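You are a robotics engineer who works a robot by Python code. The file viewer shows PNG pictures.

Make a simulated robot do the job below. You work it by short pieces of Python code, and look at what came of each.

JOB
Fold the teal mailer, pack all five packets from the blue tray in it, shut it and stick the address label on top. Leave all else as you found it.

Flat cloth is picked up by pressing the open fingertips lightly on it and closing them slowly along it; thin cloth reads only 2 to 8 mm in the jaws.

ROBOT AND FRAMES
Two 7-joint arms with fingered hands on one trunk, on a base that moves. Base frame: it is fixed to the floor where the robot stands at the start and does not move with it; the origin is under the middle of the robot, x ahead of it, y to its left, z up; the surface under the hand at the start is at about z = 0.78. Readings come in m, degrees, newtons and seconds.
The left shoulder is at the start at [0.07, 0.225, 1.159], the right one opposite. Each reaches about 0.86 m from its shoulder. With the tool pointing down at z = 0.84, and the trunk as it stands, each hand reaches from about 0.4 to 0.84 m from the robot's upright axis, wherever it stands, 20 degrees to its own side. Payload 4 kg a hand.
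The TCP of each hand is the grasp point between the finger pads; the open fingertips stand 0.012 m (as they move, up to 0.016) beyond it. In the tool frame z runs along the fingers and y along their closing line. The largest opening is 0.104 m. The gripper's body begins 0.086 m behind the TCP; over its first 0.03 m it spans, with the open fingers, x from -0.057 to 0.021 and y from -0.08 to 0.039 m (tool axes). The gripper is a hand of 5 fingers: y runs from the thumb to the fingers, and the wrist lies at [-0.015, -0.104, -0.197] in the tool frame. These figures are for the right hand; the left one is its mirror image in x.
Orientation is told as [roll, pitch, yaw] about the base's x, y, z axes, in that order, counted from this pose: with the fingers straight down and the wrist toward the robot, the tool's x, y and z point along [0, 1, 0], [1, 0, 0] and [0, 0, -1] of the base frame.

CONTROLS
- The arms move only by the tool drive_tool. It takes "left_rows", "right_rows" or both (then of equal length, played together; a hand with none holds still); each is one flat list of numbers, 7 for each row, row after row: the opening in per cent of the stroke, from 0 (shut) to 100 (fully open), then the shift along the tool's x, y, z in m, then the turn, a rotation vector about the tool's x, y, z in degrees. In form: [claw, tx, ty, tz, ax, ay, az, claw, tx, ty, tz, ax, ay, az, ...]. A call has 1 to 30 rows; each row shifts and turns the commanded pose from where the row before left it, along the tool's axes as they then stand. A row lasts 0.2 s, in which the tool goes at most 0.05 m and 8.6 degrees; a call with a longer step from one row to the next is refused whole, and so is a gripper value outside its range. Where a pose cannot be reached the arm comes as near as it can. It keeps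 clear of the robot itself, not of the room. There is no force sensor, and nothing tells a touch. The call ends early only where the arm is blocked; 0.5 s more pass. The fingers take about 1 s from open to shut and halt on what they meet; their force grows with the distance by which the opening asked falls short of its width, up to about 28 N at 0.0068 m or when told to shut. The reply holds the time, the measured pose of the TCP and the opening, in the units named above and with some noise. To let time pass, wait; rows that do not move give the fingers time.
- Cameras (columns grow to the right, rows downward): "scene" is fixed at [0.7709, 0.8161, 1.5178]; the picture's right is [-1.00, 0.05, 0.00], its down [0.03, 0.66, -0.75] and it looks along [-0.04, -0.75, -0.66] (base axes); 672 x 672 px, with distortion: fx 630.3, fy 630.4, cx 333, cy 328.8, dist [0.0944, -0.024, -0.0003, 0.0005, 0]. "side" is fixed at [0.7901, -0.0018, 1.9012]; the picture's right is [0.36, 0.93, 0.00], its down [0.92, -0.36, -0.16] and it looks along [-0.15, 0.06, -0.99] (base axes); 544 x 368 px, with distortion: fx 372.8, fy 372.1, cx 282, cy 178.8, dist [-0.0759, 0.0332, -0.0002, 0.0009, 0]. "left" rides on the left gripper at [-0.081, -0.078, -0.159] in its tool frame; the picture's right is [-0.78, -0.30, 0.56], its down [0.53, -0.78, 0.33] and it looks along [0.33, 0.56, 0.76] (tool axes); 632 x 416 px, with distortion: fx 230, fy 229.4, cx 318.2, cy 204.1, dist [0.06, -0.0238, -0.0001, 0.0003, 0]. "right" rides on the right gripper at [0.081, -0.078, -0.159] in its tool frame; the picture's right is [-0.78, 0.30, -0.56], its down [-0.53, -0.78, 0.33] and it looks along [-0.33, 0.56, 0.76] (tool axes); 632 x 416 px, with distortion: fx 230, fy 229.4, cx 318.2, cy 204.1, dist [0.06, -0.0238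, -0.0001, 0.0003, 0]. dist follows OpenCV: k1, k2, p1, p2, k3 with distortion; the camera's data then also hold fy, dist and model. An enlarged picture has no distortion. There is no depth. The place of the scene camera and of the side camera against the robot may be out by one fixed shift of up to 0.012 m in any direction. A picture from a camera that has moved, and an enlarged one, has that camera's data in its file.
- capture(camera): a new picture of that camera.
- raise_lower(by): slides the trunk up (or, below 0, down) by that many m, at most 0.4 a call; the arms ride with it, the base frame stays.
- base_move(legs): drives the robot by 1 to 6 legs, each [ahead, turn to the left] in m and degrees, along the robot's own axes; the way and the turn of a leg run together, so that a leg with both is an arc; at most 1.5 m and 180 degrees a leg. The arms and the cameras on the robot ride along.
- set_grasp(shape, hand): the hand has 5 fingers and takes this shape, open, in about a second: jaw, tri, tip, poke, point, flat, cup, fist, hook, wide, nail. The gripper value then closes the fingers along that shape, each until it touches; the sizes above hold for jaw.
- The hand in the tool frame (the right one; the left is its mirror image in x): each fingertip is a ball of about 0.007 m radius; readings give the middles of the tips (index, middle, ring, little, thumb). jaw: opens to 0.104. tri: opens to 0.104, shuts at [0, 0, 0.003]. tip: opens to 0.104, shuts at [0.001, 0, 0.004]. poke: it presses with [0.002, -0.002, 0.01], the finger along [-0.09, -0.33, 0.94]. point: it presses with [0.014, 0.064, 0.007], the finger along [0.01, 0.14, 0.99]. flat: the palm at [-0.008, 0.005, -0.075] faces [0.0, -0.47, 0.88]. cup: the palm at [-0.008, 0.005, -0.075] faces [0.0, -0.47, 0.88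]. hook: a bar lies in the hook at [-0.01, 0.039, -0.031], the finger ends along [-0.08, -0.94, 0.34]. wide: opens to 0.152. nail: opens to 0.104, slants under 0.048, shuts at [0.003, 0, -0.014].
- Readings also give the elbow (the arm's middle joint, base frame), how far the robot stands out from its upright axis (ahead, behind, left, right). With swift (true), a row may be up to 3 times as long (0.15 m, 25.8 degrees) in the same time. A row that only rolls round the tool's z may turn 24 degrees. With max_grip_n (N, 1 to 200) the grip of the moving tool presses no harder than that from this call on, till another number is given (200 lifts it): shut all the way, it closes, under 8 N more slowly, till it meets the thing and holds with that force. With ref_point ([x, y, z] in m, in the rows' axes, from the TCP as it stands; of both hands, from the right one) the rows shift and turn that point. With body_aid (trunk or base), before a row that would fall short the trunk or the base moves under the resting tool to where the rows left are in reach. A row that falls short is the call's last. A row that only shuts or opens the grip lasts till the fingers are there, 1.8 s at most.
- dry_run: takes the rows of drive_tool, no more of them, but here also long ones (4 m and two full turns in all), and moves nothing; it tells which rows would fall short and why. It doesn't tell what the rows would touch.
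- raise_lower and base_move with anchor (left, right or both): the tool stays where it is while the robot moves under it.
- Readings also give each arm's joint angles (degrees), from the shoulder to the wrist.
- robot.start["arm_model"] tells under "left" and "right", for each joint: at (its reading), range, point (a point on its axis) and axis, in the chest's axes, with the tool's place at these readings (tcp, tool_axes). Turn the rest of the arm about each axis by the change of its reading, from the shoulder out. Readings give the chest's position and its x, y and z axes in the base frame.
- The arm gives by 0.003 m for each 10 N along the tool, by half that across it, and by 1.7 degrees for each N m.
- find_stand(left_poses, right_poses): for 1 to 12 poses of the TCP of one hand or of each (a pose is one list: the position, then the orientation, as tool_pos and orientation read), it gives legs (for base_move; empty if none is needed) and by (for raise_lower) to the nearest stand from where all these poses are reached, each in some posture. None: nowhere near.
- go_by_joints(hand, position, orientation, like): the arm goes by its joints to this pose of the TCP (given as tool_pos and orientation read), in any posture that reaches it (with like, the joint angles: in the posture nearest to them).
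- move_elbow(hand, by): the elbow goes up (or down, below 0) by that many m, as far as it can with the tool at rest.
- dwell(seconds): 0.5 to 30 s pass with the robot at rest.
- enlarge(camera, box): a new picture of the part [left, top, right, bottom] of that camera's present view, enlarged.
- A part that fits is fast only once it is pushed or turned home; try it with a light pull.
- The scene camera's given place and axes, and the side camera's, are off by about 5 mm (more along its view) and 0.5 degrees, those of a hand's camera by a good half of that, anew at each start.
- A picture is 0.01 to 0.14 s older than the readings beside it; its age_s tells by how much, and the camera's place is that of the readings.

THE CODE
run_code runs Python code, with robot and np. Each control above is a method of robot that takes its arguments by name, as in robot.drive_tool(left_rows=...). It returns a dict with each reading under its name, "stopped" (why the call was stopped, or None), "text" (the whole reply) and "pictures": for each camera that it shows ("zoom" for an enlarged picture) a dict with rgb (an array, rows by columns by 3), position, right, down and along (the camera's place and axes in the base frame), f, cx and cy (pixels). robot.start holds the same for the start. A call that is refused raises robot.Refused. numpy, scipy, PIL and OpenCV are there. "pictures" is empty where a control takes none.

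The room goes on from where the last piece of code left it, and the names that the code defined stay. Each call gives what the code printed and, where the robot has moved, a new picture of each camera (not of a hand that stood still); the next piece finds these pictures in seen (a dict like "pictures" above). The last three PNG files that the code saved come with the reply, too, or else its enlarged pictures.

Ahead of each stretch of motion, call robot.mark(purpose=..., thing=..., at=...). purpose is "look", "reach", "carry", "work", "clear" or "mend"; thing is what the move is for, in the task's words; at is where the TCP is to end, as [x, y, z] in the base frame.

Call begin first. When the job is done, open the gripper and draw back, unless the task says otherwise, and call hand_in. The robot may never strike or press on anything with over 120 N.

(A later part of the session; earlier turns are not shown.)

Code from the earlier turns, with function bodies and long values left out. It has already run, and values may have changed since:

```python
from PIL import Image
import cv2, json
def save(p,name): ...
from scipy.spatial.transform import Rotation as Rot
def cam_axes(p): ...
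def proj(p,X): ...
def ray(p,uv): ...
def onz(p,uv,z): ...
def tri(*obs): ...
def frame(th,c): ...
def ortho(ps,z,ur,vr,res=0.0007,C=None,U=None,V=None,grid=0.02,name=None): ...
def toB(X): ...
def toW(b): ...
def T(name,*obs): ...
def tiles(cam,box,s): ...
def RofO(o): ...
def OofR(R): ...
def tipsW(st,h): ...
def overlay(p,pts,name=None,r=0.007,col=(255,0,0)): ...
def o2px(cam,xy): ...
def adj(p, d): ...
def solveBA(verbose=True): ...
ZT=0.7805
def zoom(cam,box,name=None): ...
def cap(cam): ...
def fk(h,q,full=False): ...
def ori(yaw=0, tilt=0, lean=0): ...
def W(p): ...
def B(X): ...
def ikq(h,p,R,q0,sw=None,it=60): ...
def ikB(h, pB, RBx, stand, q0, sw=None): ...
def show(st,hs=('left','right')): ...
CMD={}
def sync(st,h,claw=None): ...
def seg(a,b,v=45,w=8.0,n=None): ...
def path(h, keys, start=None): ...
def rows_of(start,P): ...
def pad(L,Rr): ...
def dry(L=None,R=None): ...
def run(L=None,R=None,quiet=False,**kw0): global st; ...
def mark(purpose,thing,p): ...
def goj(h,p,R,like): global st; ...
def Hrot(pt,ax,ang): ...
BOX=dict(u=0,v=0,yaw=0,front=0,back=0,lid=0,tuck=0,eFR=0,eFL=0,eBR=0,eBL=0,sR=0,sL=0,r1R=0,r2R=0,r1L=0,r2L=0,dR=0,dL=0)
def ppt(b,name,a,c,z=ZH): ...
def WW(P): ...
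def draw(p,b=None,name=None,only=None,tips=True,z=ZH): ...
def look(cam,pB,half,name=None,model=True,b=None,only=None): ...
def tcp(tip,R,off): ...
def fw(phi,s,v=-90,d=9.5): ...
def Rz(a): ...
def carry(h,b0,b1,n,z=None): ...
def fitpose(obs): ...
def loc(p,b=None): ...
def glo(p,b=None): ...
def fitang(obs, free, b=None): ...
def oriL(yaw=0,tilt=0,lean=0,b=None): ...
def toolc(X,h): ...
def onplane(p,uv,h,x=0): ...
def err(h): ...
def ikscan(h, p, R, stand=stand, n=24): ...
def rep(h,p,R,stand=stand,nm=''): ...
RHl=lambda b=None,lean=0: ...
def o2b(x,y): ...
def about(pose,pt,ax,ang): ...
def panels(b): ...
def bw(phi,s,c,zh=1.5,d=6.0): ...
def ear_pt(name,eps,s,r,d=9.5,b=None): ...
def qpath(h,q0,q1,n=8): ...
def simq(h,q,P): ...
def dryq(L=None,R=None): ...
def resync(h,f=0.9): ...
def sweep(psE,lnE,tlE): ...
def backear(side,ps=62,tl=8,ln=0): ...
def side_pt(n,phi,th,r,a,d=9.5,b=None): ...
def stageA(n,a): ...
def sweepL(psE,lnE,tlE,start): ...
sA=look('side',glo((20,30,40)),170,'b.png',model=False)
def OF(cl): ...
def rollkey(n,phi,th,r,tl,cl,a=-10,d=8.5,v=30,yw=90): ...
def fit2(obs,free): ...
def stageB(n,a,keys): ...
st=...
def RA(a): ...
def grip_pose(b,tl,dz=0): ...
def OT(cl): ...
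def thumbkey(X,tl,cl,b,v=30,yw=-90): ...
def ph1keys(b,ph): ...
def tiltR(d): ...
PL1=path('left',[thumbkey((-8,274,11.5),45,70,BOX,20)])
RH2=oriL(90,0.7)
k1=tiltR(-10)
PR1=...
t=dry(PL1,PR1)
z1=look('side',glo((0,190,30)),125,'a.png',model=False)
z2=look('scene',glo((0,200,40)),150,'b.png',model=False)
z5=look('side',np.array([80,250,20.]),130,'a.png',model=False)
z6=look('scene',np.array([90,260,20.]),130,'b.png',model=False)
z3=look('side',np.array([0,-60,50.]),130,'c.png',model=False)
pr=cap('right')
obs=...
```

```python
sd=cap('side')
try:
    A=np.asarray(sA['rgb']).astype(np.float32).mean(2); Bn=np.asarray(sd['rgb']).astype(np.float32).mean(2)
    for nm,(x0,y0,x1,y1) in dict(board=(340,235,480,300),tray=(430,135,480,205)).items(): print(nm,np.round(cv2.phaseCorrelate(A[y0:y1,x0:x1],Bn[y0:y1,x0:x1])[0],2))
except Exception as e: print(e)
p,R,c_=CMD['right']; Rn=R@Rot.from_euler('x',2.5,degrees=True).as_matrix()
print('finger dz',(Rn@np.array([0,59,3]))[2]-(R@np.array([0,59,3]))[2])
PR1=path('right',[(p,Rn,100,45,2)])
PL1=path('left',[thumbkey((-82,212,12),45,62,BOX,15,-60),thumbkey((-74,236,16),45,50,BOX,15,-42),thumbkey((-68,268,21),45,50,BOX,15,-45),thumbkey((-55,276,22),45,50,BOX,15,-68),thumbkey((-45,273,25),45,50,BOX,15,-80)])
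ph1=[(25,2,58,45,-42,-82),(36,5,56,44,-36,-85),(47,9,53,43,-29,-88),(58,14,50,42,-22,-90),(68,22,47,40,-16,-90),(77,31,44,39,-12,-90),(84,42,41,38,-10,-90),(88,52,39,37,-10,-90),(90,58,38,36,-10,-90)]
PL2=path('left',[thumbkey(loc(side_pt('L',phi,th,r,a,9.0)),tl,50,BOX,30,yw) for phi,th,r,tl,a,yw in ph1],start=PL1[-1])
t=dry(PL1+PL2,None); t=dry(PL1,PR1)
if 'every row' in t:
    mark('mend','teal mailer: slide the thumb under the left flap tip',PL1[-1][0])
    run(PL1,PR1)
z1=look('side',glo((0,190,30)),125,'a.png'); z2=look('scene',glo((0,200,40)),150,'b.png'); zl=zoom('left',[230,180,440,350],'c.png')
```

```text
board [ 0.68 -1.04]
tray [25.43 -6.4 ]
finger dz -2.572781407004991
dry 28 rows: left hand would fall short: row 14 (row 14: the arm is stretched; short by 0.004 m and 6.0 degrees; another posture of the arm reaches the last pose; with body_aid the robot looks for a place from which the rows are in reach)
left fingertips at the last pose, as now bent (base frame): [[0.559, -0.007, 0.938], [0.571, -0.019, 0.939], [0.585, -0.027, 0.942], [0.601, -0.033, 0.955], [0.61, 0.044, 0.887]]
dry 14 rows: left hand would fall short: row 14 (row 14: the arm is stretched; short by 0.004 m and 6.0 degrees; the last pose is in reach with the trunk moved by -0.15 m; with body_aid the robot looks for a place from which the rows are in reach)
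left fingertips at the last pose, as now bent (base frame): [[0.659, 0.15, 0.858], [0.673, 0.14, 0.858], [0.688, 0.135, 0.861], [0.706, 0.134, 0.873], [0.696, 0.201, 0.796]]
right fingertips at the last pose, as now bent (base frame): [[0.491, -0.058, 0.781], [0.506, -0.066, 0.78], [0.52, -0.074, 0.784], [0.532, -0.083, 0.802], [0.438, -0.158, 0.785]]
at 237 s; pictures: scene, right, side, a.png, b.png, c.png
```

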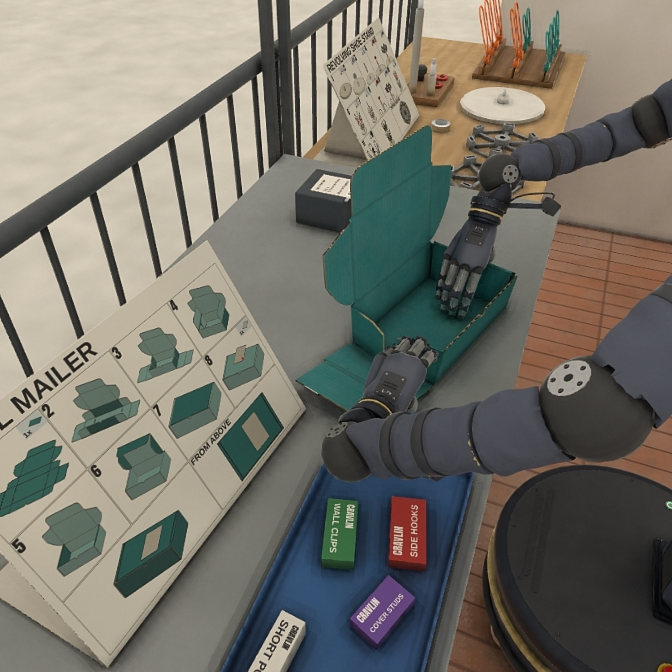

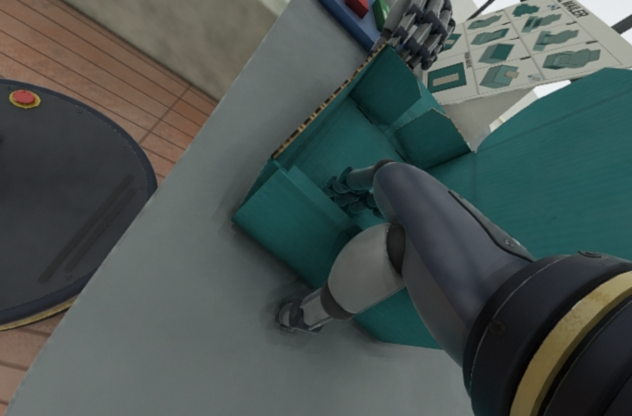

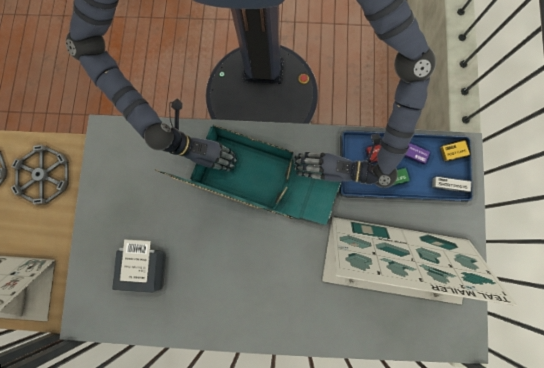

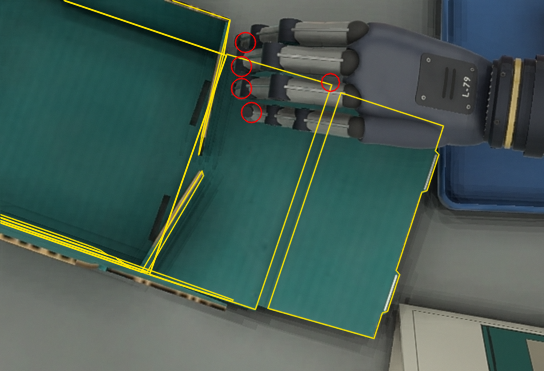

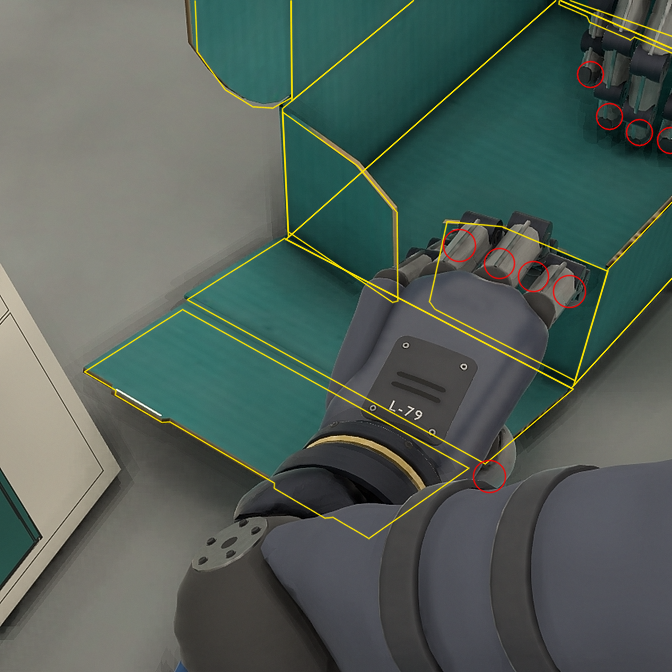

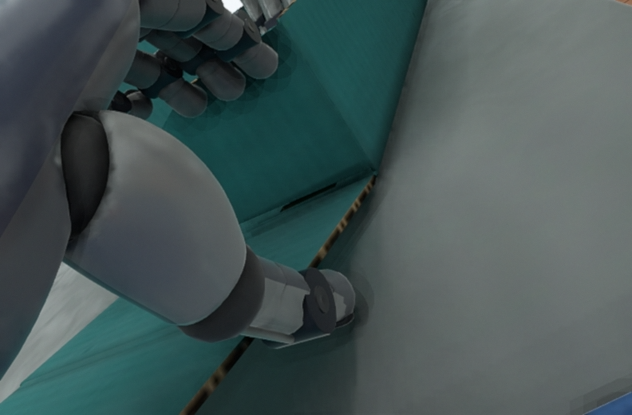

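```python
PL1=path('left',[thumbkey((-82,212,12),45,62,BOX,15,-60),thumbkey((-74,236,16),45,50,BOX,15,-44),thumbkey((-68,268,21),45,50,BOX,15,-46),thumbkey((-58,275,22),45,50,BOX,15,-54),thumbkey((-50,272,27),45,50,BOX,15,-62)])
ph1=[(25,2,58,45,-46,-68),(36,5,56,44,-40,-75),(47,9,53,43,-32,-82),(58,14,50,42,-24,-87),(68,22,47,40,-17,-90),(77,31,44,39,-12,-90),(84,42,41,38,-10,-90),(88,52,39,37,-10,-90),(90,58,38,36,-10,-90)]
PL2=path('left',[thumbkey(loc(side_pt('L',phi,th,r,a,9.0)),tl,50,BOX,30,yw) for phi,th,r,tl,a,yw in ph1],start=PL1[-1])
t1=dry(PL1+PL2,None); t=dry(PL1,PR1)
if 'every row' in t and 'every row' in t1:
    mark('mend','teal mailer: slide the thumb under the left flap tip',PL1[-1][0])
    run(PL1,PR1)
z1=look('side',glo((0,190,30)),125,'a.png'); z2=look('scene',glo((0,200,40)),150,'b.png'); zl=zoom('left',[230,180,440,350],'c.png')
```

```text
dry 25 rows: every row is in reach
left fingertips at the last pose, as now bent (base frame): [[0.559, -0.007, 0.938], [0.571, -0.019, 0.938], [0.585, -0.027, 0.942], [0.601, -0.032, 0.954], [0.609, 0.043, 0.887]]
dry 11 rows: every row is in reach
left fingertips at the last pose, as now bent (base frame): [[0.67, 0.144, 0.859], [0.686, 0.14, 0.86], [0.702, 0.139, 0.863], [0.72, 0.144, 0.874], [0.689, 0.204, 0.798]]
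right fingertips at the last pose, as now bent (base frame): [[0.491, -0.058, 0.781], [0.506, -0.066, 0.78], [0.52, -0.074, 0.784], [0.532, -0.083, 0.802], [0.437, -0.158, 0.785]]
left tcp [ 40.9 272.4  50.8] z [ 0.153 -0.688 -0.71 ] y [ 0.156 -0.692  0.705] w 0.0521 q [40.0, 44.4, -72.7, 42.0, -10.8, 78.8, 52.3] el [-229.  447.  310.]
   tips [[40.5, 245.5, 71.3], [57.6, 248.8, 71.3], [72.5, 255.1, 74.2], [85.8, 265.3, 85.0], [36.9, 293.8, 24.6]]
right tcp [-30.7 -77.1  14.1] z [ 0.016  0.004 -1.   ] y [0.106 0.994 0.005] w 0.095 q [27.8, 34.1, -55.6, 94.0, 67.7, -55.9, -46.9] el [-251. -394.  256.]
   tips [[-30.2, -19.6, 11.3], [-10.9, -18.7, 10.1], [2.6, -21.4, 15.1], [16.5, -26.7, 33.6], [-37.7, -135.6, 12.5]]
   err [ 0.8  0.3 -1.7] [ 0.2  0.1 -0. ]
   err [ 4.7  0.5 10.1] [ 2.  -1.1 -0.9]
at 243 s; pictures: scene, right, left, side, a.png, b.png, c.png
```

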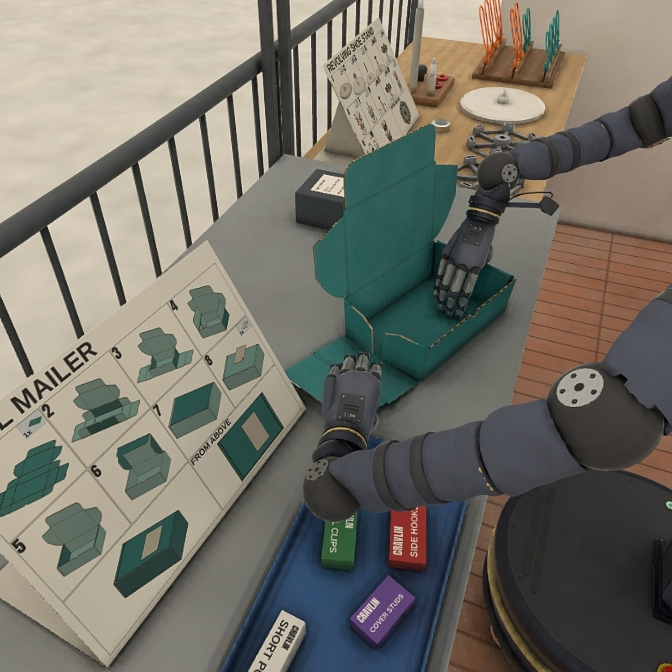

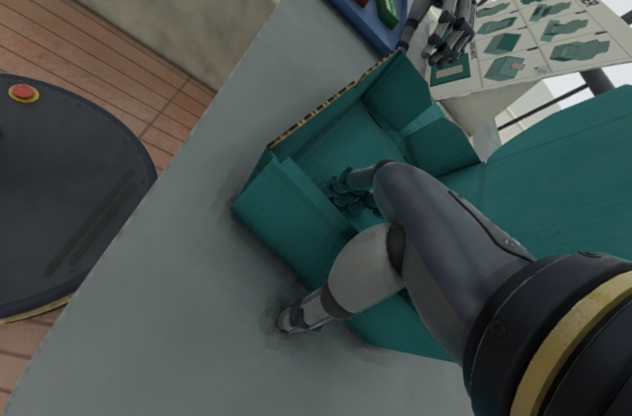

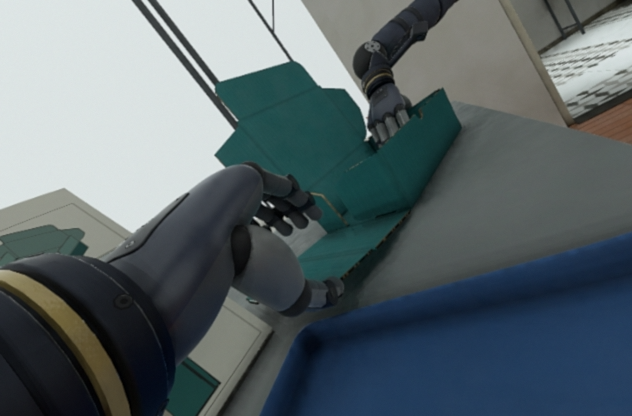

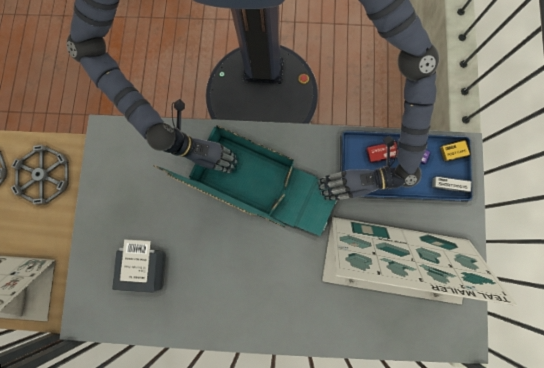

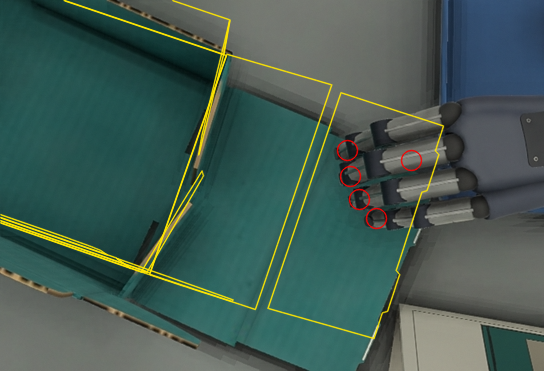

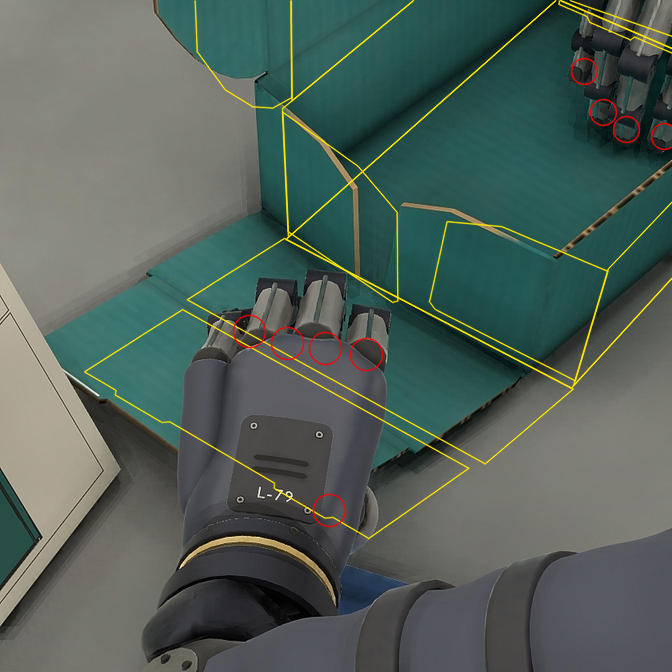

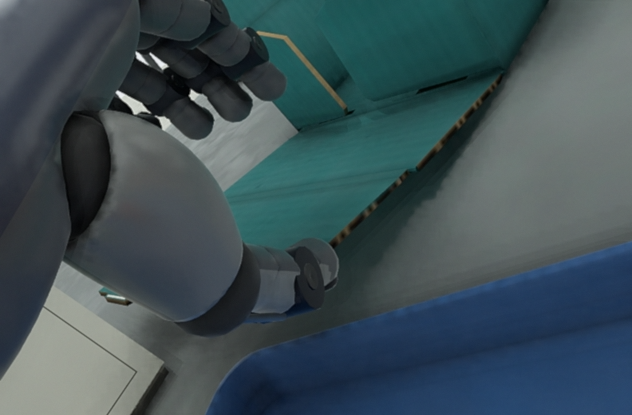

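```python
z5=look('side',np.array([110,230,20.]),130,'a.png',model=False); z6=look('scene',np.array([110,220,20.]),150,'b.png',model=False); z3=look('side',np.array([10,-30,50.]),140,'c.png',model=False); pr=cap('right'); pl=cap('left')
print(robot.start['pictures'].keys())
```

```text
dict_keys(['scene', 'right', 'left', 'side'])
at 245 s; pictures: a.png, b.png, c.png
```

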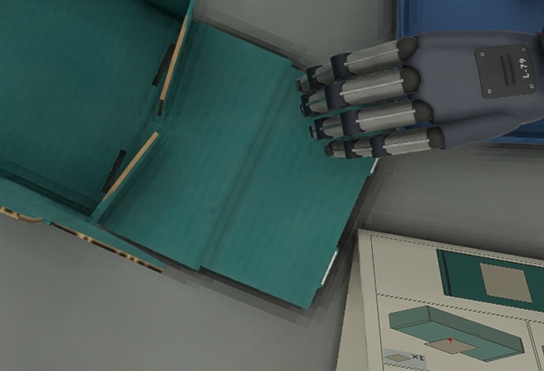

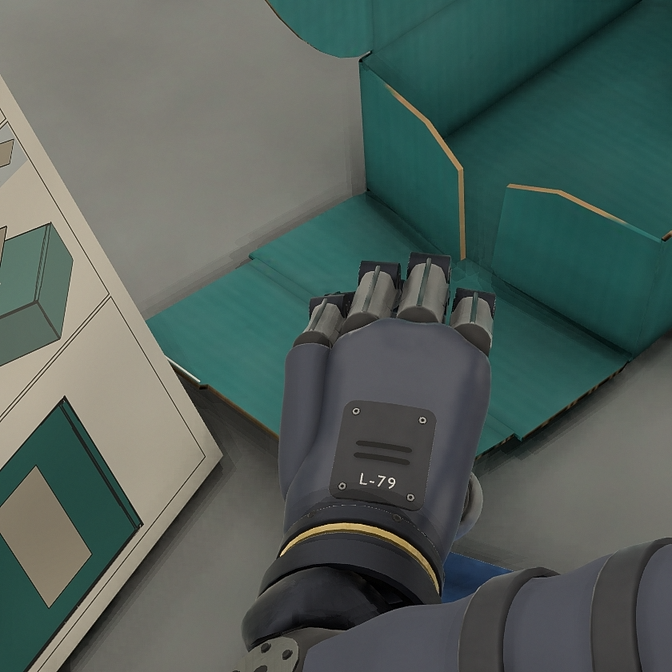

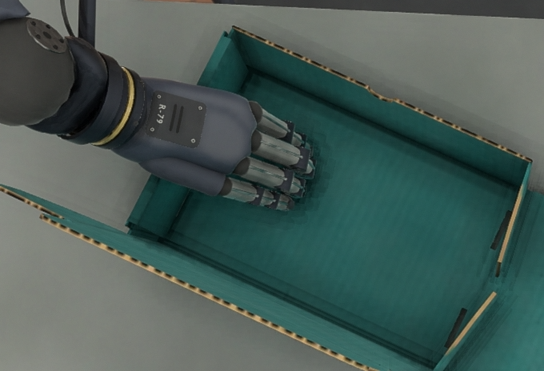

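```python
BOX.update(u=20,v=14,yaw=-23,sL=9)
obs=[(z3,(233,27),'front',-159.5,-125.5),(z3,(532,161),'front',-159.5,125.5),(z6,(663,240),'front',-159.5,125.5),(z6,(361,60),'back',160,125.5),(z6,(366,192),'base',81.5,127.5,3),(z6,(629,360),'sL',-82.5,129,3),
(z5,(305,308),'iL',76,289,3),(z5,(198,269),'sL',82.5,206,3),(z6,(249,256),'sL',82.5,206,3),(z6,(520,437),'sL',-82.5,206,3),(z5,(293,62),'sL',-82.5,206,3),(z3,(127,226),'sR',82.5,-206,0),(z3,(224,32),'sR',-82.5,-206,0),(pr,(230,209),'base',-82.5,-127.5,0),(z5,(49,222),'lid',319,118),(z3,(62,217),'lid',319,-118)]
fit2(obs,['u','v','yaw','front','back','lid','sL','r2L'])
print(np.round([ppt(BOX,'iL',a,289) for a in(-76,0,76)],1), np.round([ppt(BOX,'base',a,c,0) for a in(-81,81) for c in(-128,128)],1))
for h in('left','right'): print(np.round([loc(x) for x in B(tipsW(st,h))],1), loc(CMD[h][0]))
print('board corner',np.round(B(onz(z5,(358,229),ZT+0.008)),1),np.round(B(onz(z6,(221,458),ZT+0.008)),1))
s0=robot.start['pictures']['side']; sd=cap('side')
A=np.asarray(s0['rgb']).astype(np.float32).mean(2); Bn=np.asarray(sd['rgb']).astype(np.float32).mean(2)
for nm,(x0,y0,x1,y1) in dict(boardL=(330,235,400,290),boardR=(420,240,490,300),tray=(435,135,490,205),disp=(105,232,175,300)).items(): print(nm,np.round(cv2.phaseCorrelate(A[y0:y1,x0:x1].copy(),Bn[y0:y1,x0:x1].copy())[0],2))
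Image.fromarray(np.vstack([np.asarray(s0['rgb'])[110:330,300:520],np.asarray(sd['rgb'])[110:330,300:520]]).astype(np.uint8)).resize((660,1320),Image.LANCZOS).save('a.png')
draw(z5,None,'b.png'); draw(pl,None,'c.png')
```

```text
{'u': np.float64(20.4), 'v': np.float64(16.2), 'yaw': np.float64(-21.1), 'front': np.float64(84.6), 'back': np.float64(84.7), 'lid': np.float64(0.7), 'sL': np.float64(6.6), 'r2L': np.float64(10.7)} res mm [-0.6 -0.8 -0.3  0.4 -0.2  0.3 -0.3  0.7 -0.3  0.2  0.   0.4 -0.3  0.4 -1.5  0.5  1.3 -0.   0.9  0.5 -1.8  0.1 -1.4 -0.7  0.1 -0.7  1.5 -1.1  2.4  0.7  1.
  0.9]
[[ 51.9 309.5  33.7]
 [122.9 282.1  33.7]
 [193.8 254.8  33.7]] [[-101.2  -74.2    0. ]
 [  -9.2  164.7    0. ]
 [  50.  -132.4    0. ]
 [ 142.   106.5    0. ]]
[[-63.7 221.3  71.3]
 [-48.9 230.4  71.3]
 [-37.3 241.7  74.2]
 [-28.5 256.   85. ]
 [-84.4 265.1  24.6]] [-73.5789 245.9005  52.4558]
[[ -34.4  -51.6   11.3]
 [ -16.7  -43.8   10.1]
 [  -3.1  -41.5   15.1]
 [  11.8  -41.4   33.6]
 [   0.3 -162.5   12.5]] [ -18.3695 -107.5912    4.    ]
board corner [134.4 292.3   8. ] [133.7 295.3   8. ]
boardL [0.21 0.13]
boardR [ 0.3  -0.01]
tray [ 0.86 -0.3 ]
disp [-0.01  0.06]
at 247 s; pictures: a.png, b.png, c.png
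```

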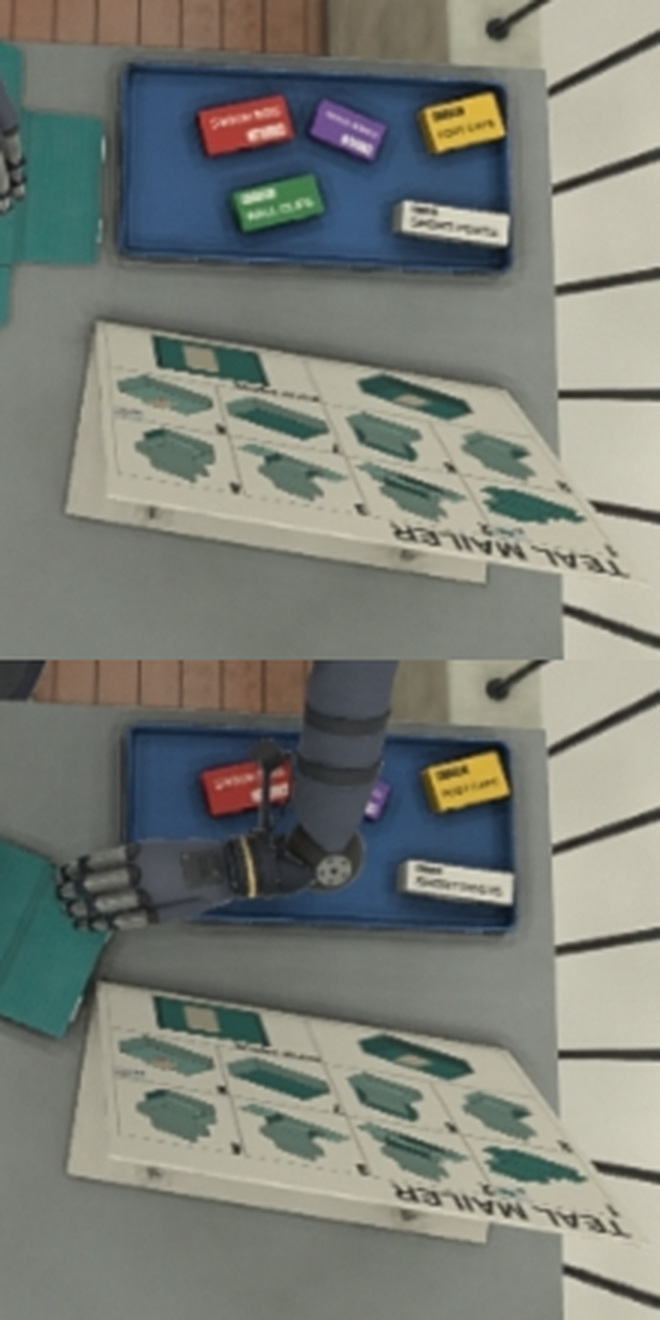

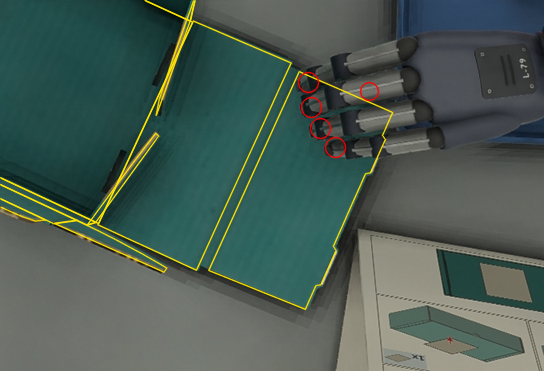

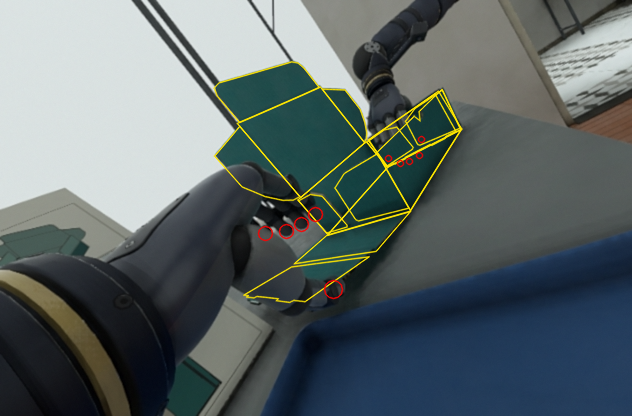

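```python
yw0=-62-15.4+21.1
P=path('left',[thumbkey((-90,268,26),45,50,BOX,15,yw0),thumbkey((-90,274,11.5),45,45,BOX,15,yw0)])
mark('mend','teal mailer: get the thumb below the left flap',P[-1][0])
run(P,None)
z5=look('side',np.array([110,230,20.]),130,'a.png'); z6=look('scene',np.array([110,220,20.]),150,'b.png'); zl=zoom('left',[230,180,440,350]); draw(zl,None,'c.png')
```

```text
left tcp [ 40.3 284.   38.3] z [ 0.158 -0.689 -0.707] y [ 0.153 -0.69   0.707] w 0.0403 q [40.5, 40.5, -72.8, 32.2, -11.3, 84.6, 50.5] el [-215.  424.  303.]
   tips [[39.2, 260.0, 56.2], [55.7, 262.5, 57.1], [71.2, 268.5, 60.8], [83.8, 278.8, 70.2], [35.1, 296.3, 22.0]]
   err [ 0.9 -0.5  3.1] [ 0.  -0.2  0.1]
at 249 s; pictures: scene, left, side, a.png, b.png, c.png
```

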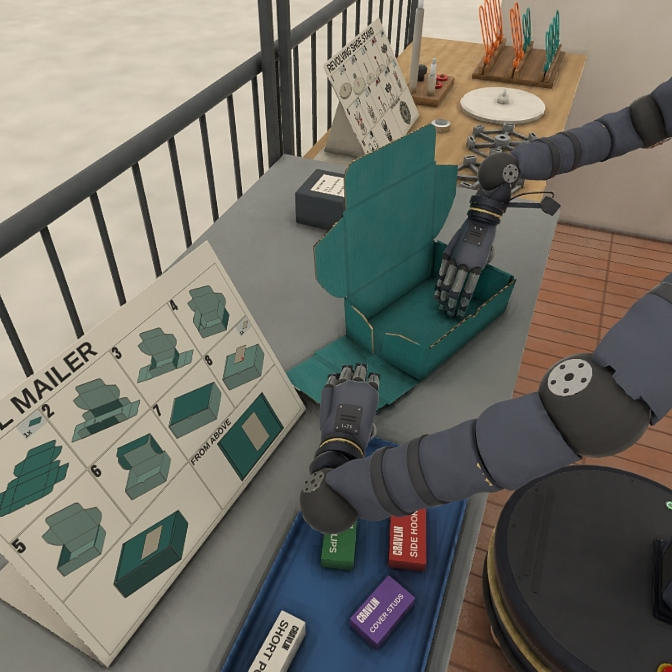

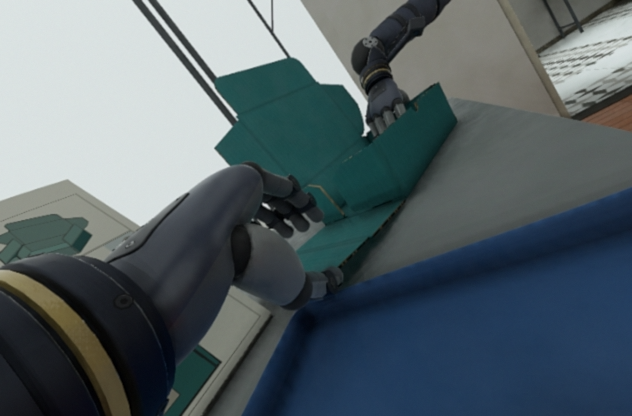

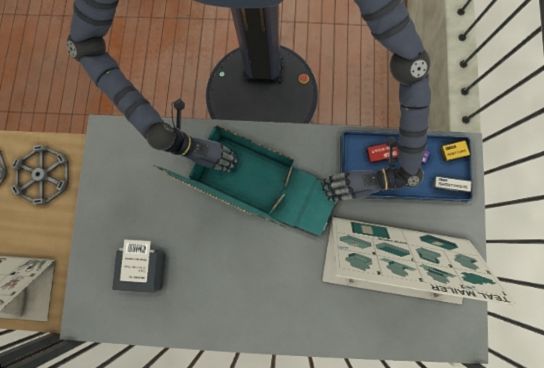

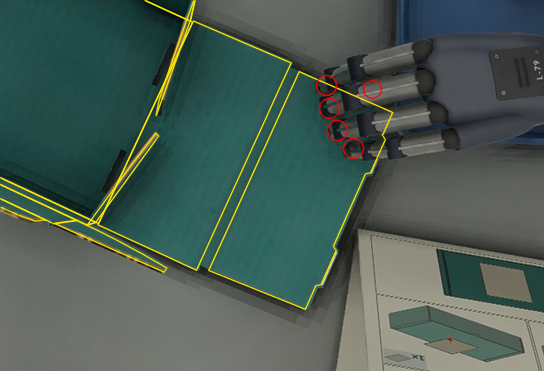

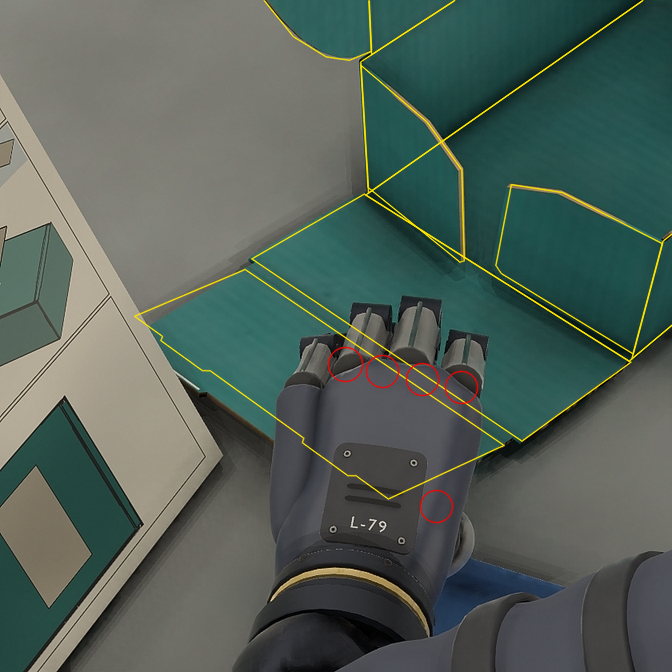

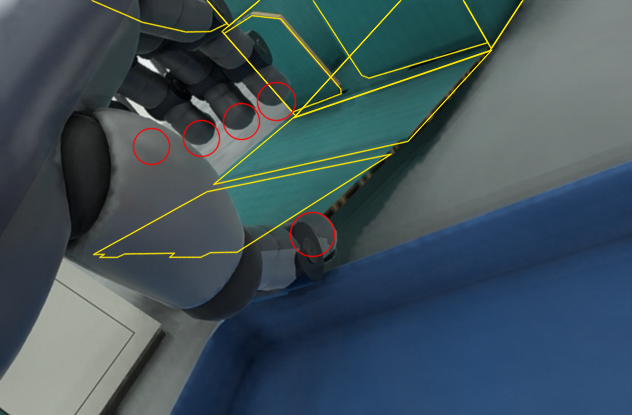

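```python
BOX.update(sL=5,r2L=1)
NB=dict(BOX,u=-45,v=-55,yaw=0)
pL=CMD['left'][0]
PL1=path('left',[(pL+np.array([-4,2,45.]),None,55,25),thumbkey((-12,345,95),42,70,NB,25,-84)])
Rg=ori(99,0); pg=np.array([-9,-123.5,44.])
PR1=path('right',[(glo((-16,-108,22)),oriL(104,0),95,20),(glo(pg),oriL(99,0),45,15),(None,None,0,45,4)])
t=dry(PL1,PR1)
if 'every row' in t:
    mark('mend','teal mailer: grip the right wall to move the box to free table',PR1[-1][0])
    run(PL1,PR1,max_grip_n=18)
z3=look('side',np.array([10,20,40.]),200,'a.png'); print(st['right_width'])
```

```text
dry 7 rows: every row is in reach
left fingertips at the last pose, as now bent (base frame): [[0.578, 0.182, 0.922], [0.594, 0.176, 0.922], [0.61, 0.173, 0.926], [0.627, 0.174, 0.936], [0.597, 0.221, 0.889]]
right fingertips at the last pose, as now bent (base frame): [[0.492, -0.079, 0.822], [0.506, -0.088, 0.821], [0.519, -0.098, 0.825], [0.529, -0.109, 0.843], [0.426, -0.175, 0.824]]
left tcp [-54.1 259.3 125.5] z [ 0.069 -0.668 -0.741] y [ 0.08  -0.736  0.672] w 0.0722 q [37.5, 67.9, -75.1, 82.4, -11.2, 64.9, 55.1] el [-301.  523.  386.]
   tips [[-56.4, 223.9, 151.3], [-39.5, 226.4, 151.8], [-24.1, 229.7, 155.5], [-10.0, 241.8, 161.8], [-56.8, 289.9, 94.1]]
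right tcp [-31.1 -97.1  46.5] z [-0.001  0.002 -1.   ] y [0.216 0.976 0.002] w 0.0099 q [27.0, 38.9, -52.6, 101.5, 65.8, -57.4, -36.9] el [-261. -421.  266.]
   tips [[-35.5, -86.4, 41.3], [-18.6, -90.8, 42.8], [-2.4, -91.1, 47.0], [13.6, -96.1, 59.1], [-35.1, -115.4, 43.3]]
   err [-0.3 -0.  -0.6] [-0.2  0.1  0.1]
   err [ 1.4 -1.3  2.5] [ 0.1  0.1 -0.4]
0.0099
at 253 s; pictures: scene, right, left, side, a.png
```

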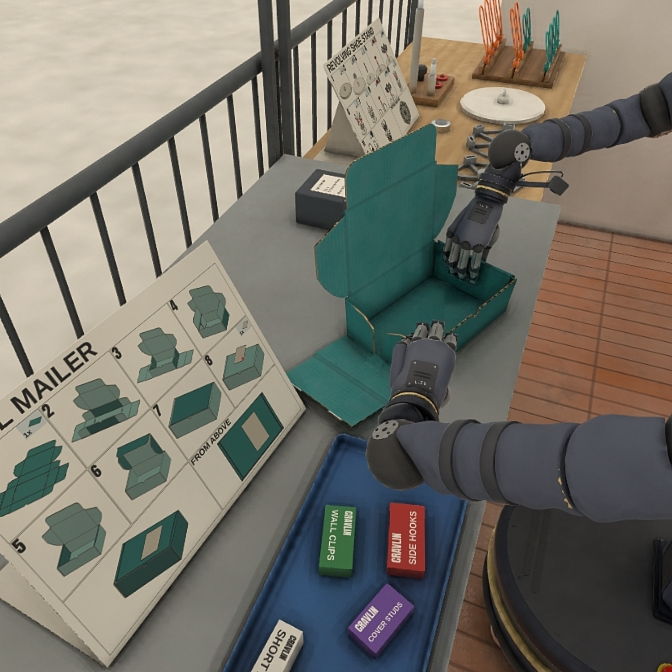

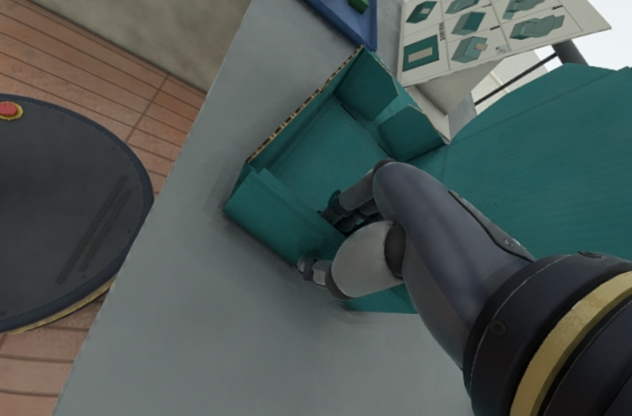

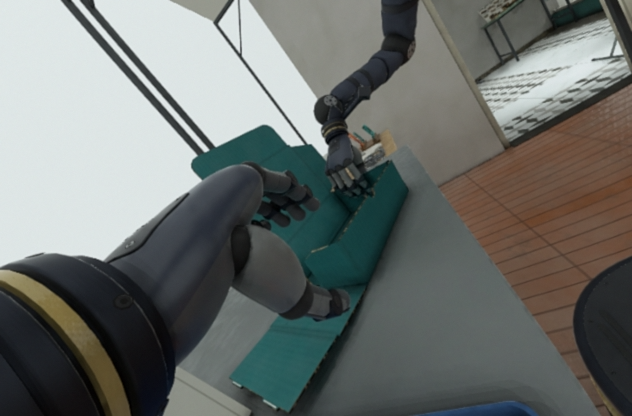

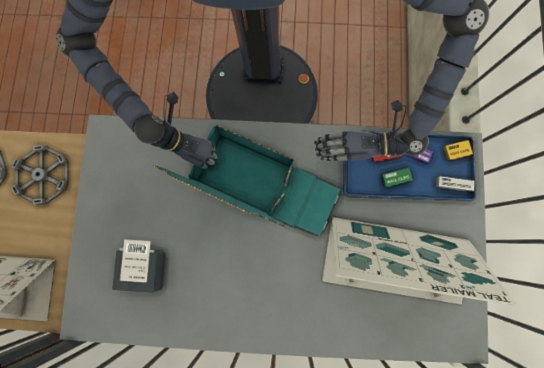

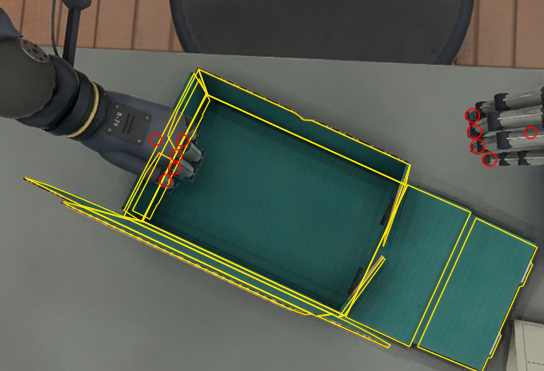

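```python
def grip2(b,tl):
    R=Rz(b['yaw'])@RA(tl)@Rg; piv=pg+np.array([0,0,-3.]); return (glo(piv,b)-R@np.array([0,0,3.]),R,0)
MB=dict(BOX,u=-5,v=-22,yaw=-12)
P=path('right',[grip2(MB,4)+(20,3),grip2(NB,12)+(20,4),grip2(NB,25)+(20,3)])
t=dry(None,P)
if 'every row' in t:
    mark('carry','teal mailer: to free table, left side tipped up',P[-1][0])
    run(None,P,max_grip_n=14)
BOX.update(u=-45,v=-55,yaw=0)
z1=look('side',glo((0,190,40)),125,'a.png',model=False); z2=look('scene',glo((0,170,50)),170,'b.png',model=False); z3=look('side',glo((0,-100,50)),115,'c.png',model=False); pl=cap('left'); pr=cap('right')
```

```text
dry 10 rows: every row is in reach
right fingertips at the last pose, as now bent (base frame): [[0.403, -0.184, 0.824], [0.419, -0.192, 0.824], [0.434, -0.196, 0.83], [0.447, -0.206, 0.842], [0.403, -0.207, 0.815]]
right tcp [ -52.9 -182.3   46.8] z [ 0.008  0.416 -0.909] y [-0.154  0.899  0.41 ] w 0.0 q [17.9, 46.4, -39.2, 84.4, 113.5, -68.4, -100.5] el [-301. -455.  278.]
   tips [[-60.7, -174.9, 44.6], [-42.8, -175.5, 46.6], [-26.7, -177.7, 48.4], [-11.4, -179.8, 61.8], [-53.3, -194.0, 37.9]]
   err [ 1.1 -2.5  3.1] [-0.4 -0.4 -0.3]
at 256 s; pictures: scene, right, side, a.png, b.png, c.png
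```

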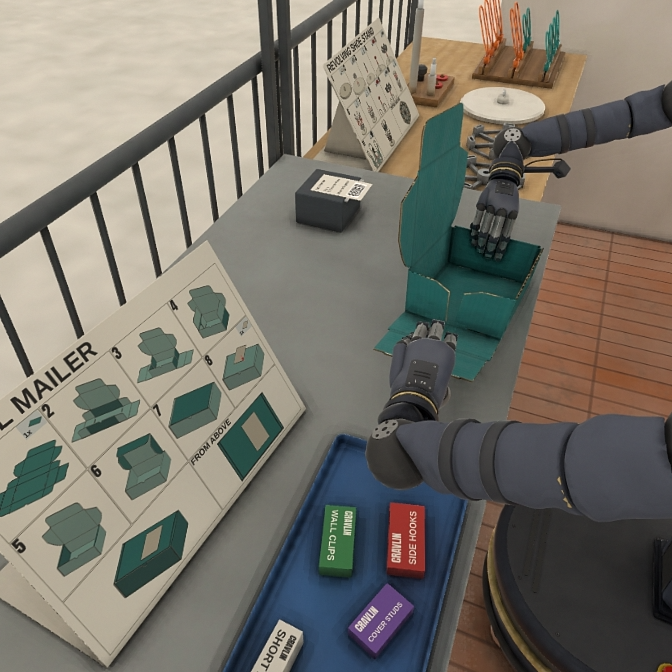

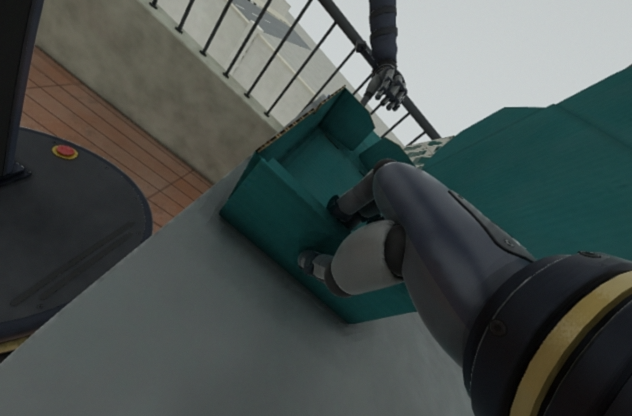

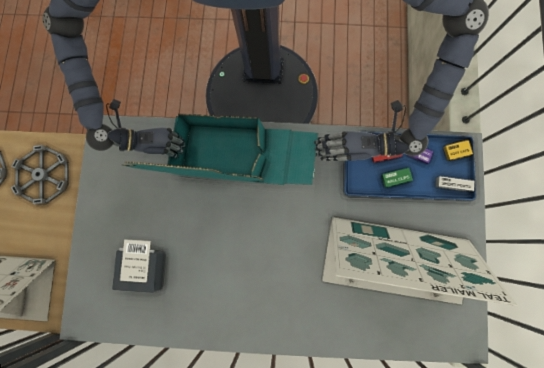

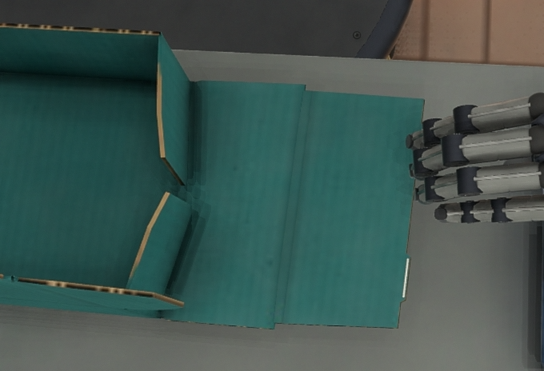

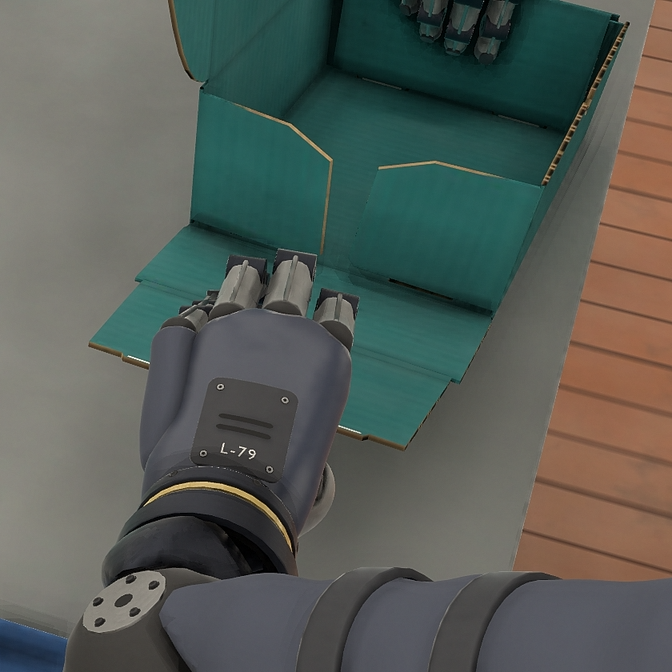

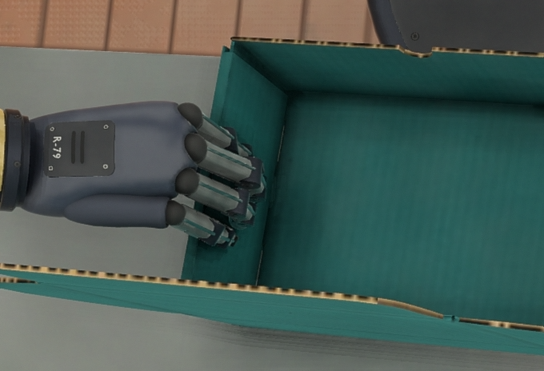

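```python
BOX.update(roll=12,z=25)
obs=[(z3,(233,39),'front',-159.5,-125.5),(z1,(160,33),'front',-159.5,125.5),(z2,(543,185),'front',-159.5,125.5),(z2,(627,22),'front',-159.5,-125.5),(z2,(201,89),'back',160,125.5),(z2,(190,222),'base',81.5,127.5,3),
(z1,(398,328),'iL',76,289,3),(z1,(424,99),'iL',-76,289,3),(z2,(89,344),'iL',76,289,3),(z2,(405,447),'iL',-76,289,3),(z1,(273,328),'sL',82.5,206,3),(z1,(305,85),'sL',-82.5,206,3),(z2,(135,279),'sL',82.5,206,3),(z2,(460,382),'sL',-82.5,206,3),(pr,(220,213),'base',-82.5,-127.5,0)]
fit2(obs,['u','v','yaw','roll','pitch','z','sL','r2L'])
print(np.round([ppt(BOX,'iL',a,289) for a in(-76,0,76)],1), np.round([ppt(BOX,'base',a,c,0) for a in(-81,81) for c in(-128,128)],1))
print(np.round(B(tipsW(st,'right')),1)); TB=dict(BOX)
```

```text
{'u': np.float64(-38.6), 'v': np.float64(-53.6), 'yaw': np.float64(-3.4), 'roll': np.float64(12.1), 'pitch': np.float64(-0.0), 'z': np.float64(26.7), 'sL': np.float64(2.2), 'r2L': np.float64(3.4)} res mm [-1.1 -0.6  0.4 -0.   0.1 -0.2  0.2  0.3  0.1 -0.5 -0.1  0.9  0.2  0.3  0.6 -0.3 -0.3 -0.5  0.3  0.3  0.3  0.4 -0.3  0.2  0.7  0.2 -0.4 -0.3  0.   0.5]
[[-97.7 230.   99.3]
 [-21.8 225.5  99.3]
 [ 54.1 220.9  99.2]] [[-126.9 -173.7   -0.2]
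 [-111.9   76.2   53.5]
 [  34.8 -183.4   -0.2]
 [  49.8   66.5   53.5]]
[[ -60.7 -174.9   44.6]
 [ -42.8 -175.5   46.6]
 [ -26.7 -177.7   48.4]
 [ -11.4 -179.8   61.8]
 [ -53.3 -194.    37.9]]
at 256 s; pictures: none, as the robot has not moved
```

```python
BOX.update(u=-38.4,v=-50.7,yaw=-3.4,roll=0,pitch=0,z=0,sL=3,r2L=3)
pR,RR,_=CMD['right']; cax=Rz(BOX['yaw'])
def untilt(d,cl=0,extra=0):
    A=cax@RA(-d)@cax.T; piv=glo((0,-129,0)); p=piv+A@(pR-piv); A2=cax@RA(-d-extra)@cax.T
    return (p,A2@RR,cl)
PR1=path('right',[untilt(5.5)+(45,3),untilt(5.5)+(45,4),untilt(9.5)+(45,3)])
PL1=path('left',[thumbkey((-12,325,50),44,70,BOX,30,-88),thumbkey((-12,300,22),45,70,BOX,20,-90),thumbkey((-12,272,18),45,70,BOX,12,-90)])
print(len(PL1),len(PR1))
t=dry(PL1,PR1)
if 'every row' in t:
    mark('reach','teal mailer: thumb under the left flap',PL1[-1][0])
    run(PL1,PR1)
z1=look('side',glo((0,190,30)),125,'a.png'); z2=look('scene',glo((0,170,50)),170,'b.png'); zl=zoom('left',[230,180,440,350],'c.png')
```

```text
7 10
dry 10 rows: every row is in reach
left fingertips at the last pose, as now bent (base frame): [[0.559, 0.109, 0.857], [0.574, 0.101, 0.857], [0.589, 0.095, 0.861], [0.607, 0.097, 0.867], [0.594, 0.161, 0.797]]
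right fingertips at the last pose, as now bent (base frame): [[0.405, -0.179, 0.822], [0.422, -0.187, 0.822], [0.436, -0.195, 0.826], [0.45, -0.203, 0.838], [0.404, -0.2, 0.818]]
left tcp [-36.  192.7  50. ] z [-0.037 -0.705 -0.708] y [-0.044 -0.707  0.706] w 0.0723 q [38.7, 47.2, -77.4, 61.0, -17.5, 74.6, 51.7] el [-241.  456.  313.]
   tips [[-44.2, 159.4, 77.4], [-27.2, 159.2, 78.0], [-11.4, 160.0, 81.7], [4.4, 170.0, 87.6], [-34.3, 222.2, 16.3]]
right tcp [ -53.3 -174.1   46.4] z [-0.     0.27  -0.963] y [-0.144  0.953  0.267] w 0.0007 q [22.0, 47.7, -45.0, 90.2, 104.4, -64.2, -88.9] el [-292. -459.  289.]
   tips [[-58.9, -167.8, 43.9], [-42.9, -168.3, 43.4], [-27.1, -169.8, 46.7], [-11.3, -169.6, 60.1], [-51.2, -187.3, 39.9]]
   err [-0.   0.3 -0.7] [ 0.1 -0.3  0.1]
   err [ 0.3 -1.6  3.2] [ 0.1 -0.4 -0.6]
at 258 s; pictures: scene, right, left, side, a.png, b.png, c.png
```

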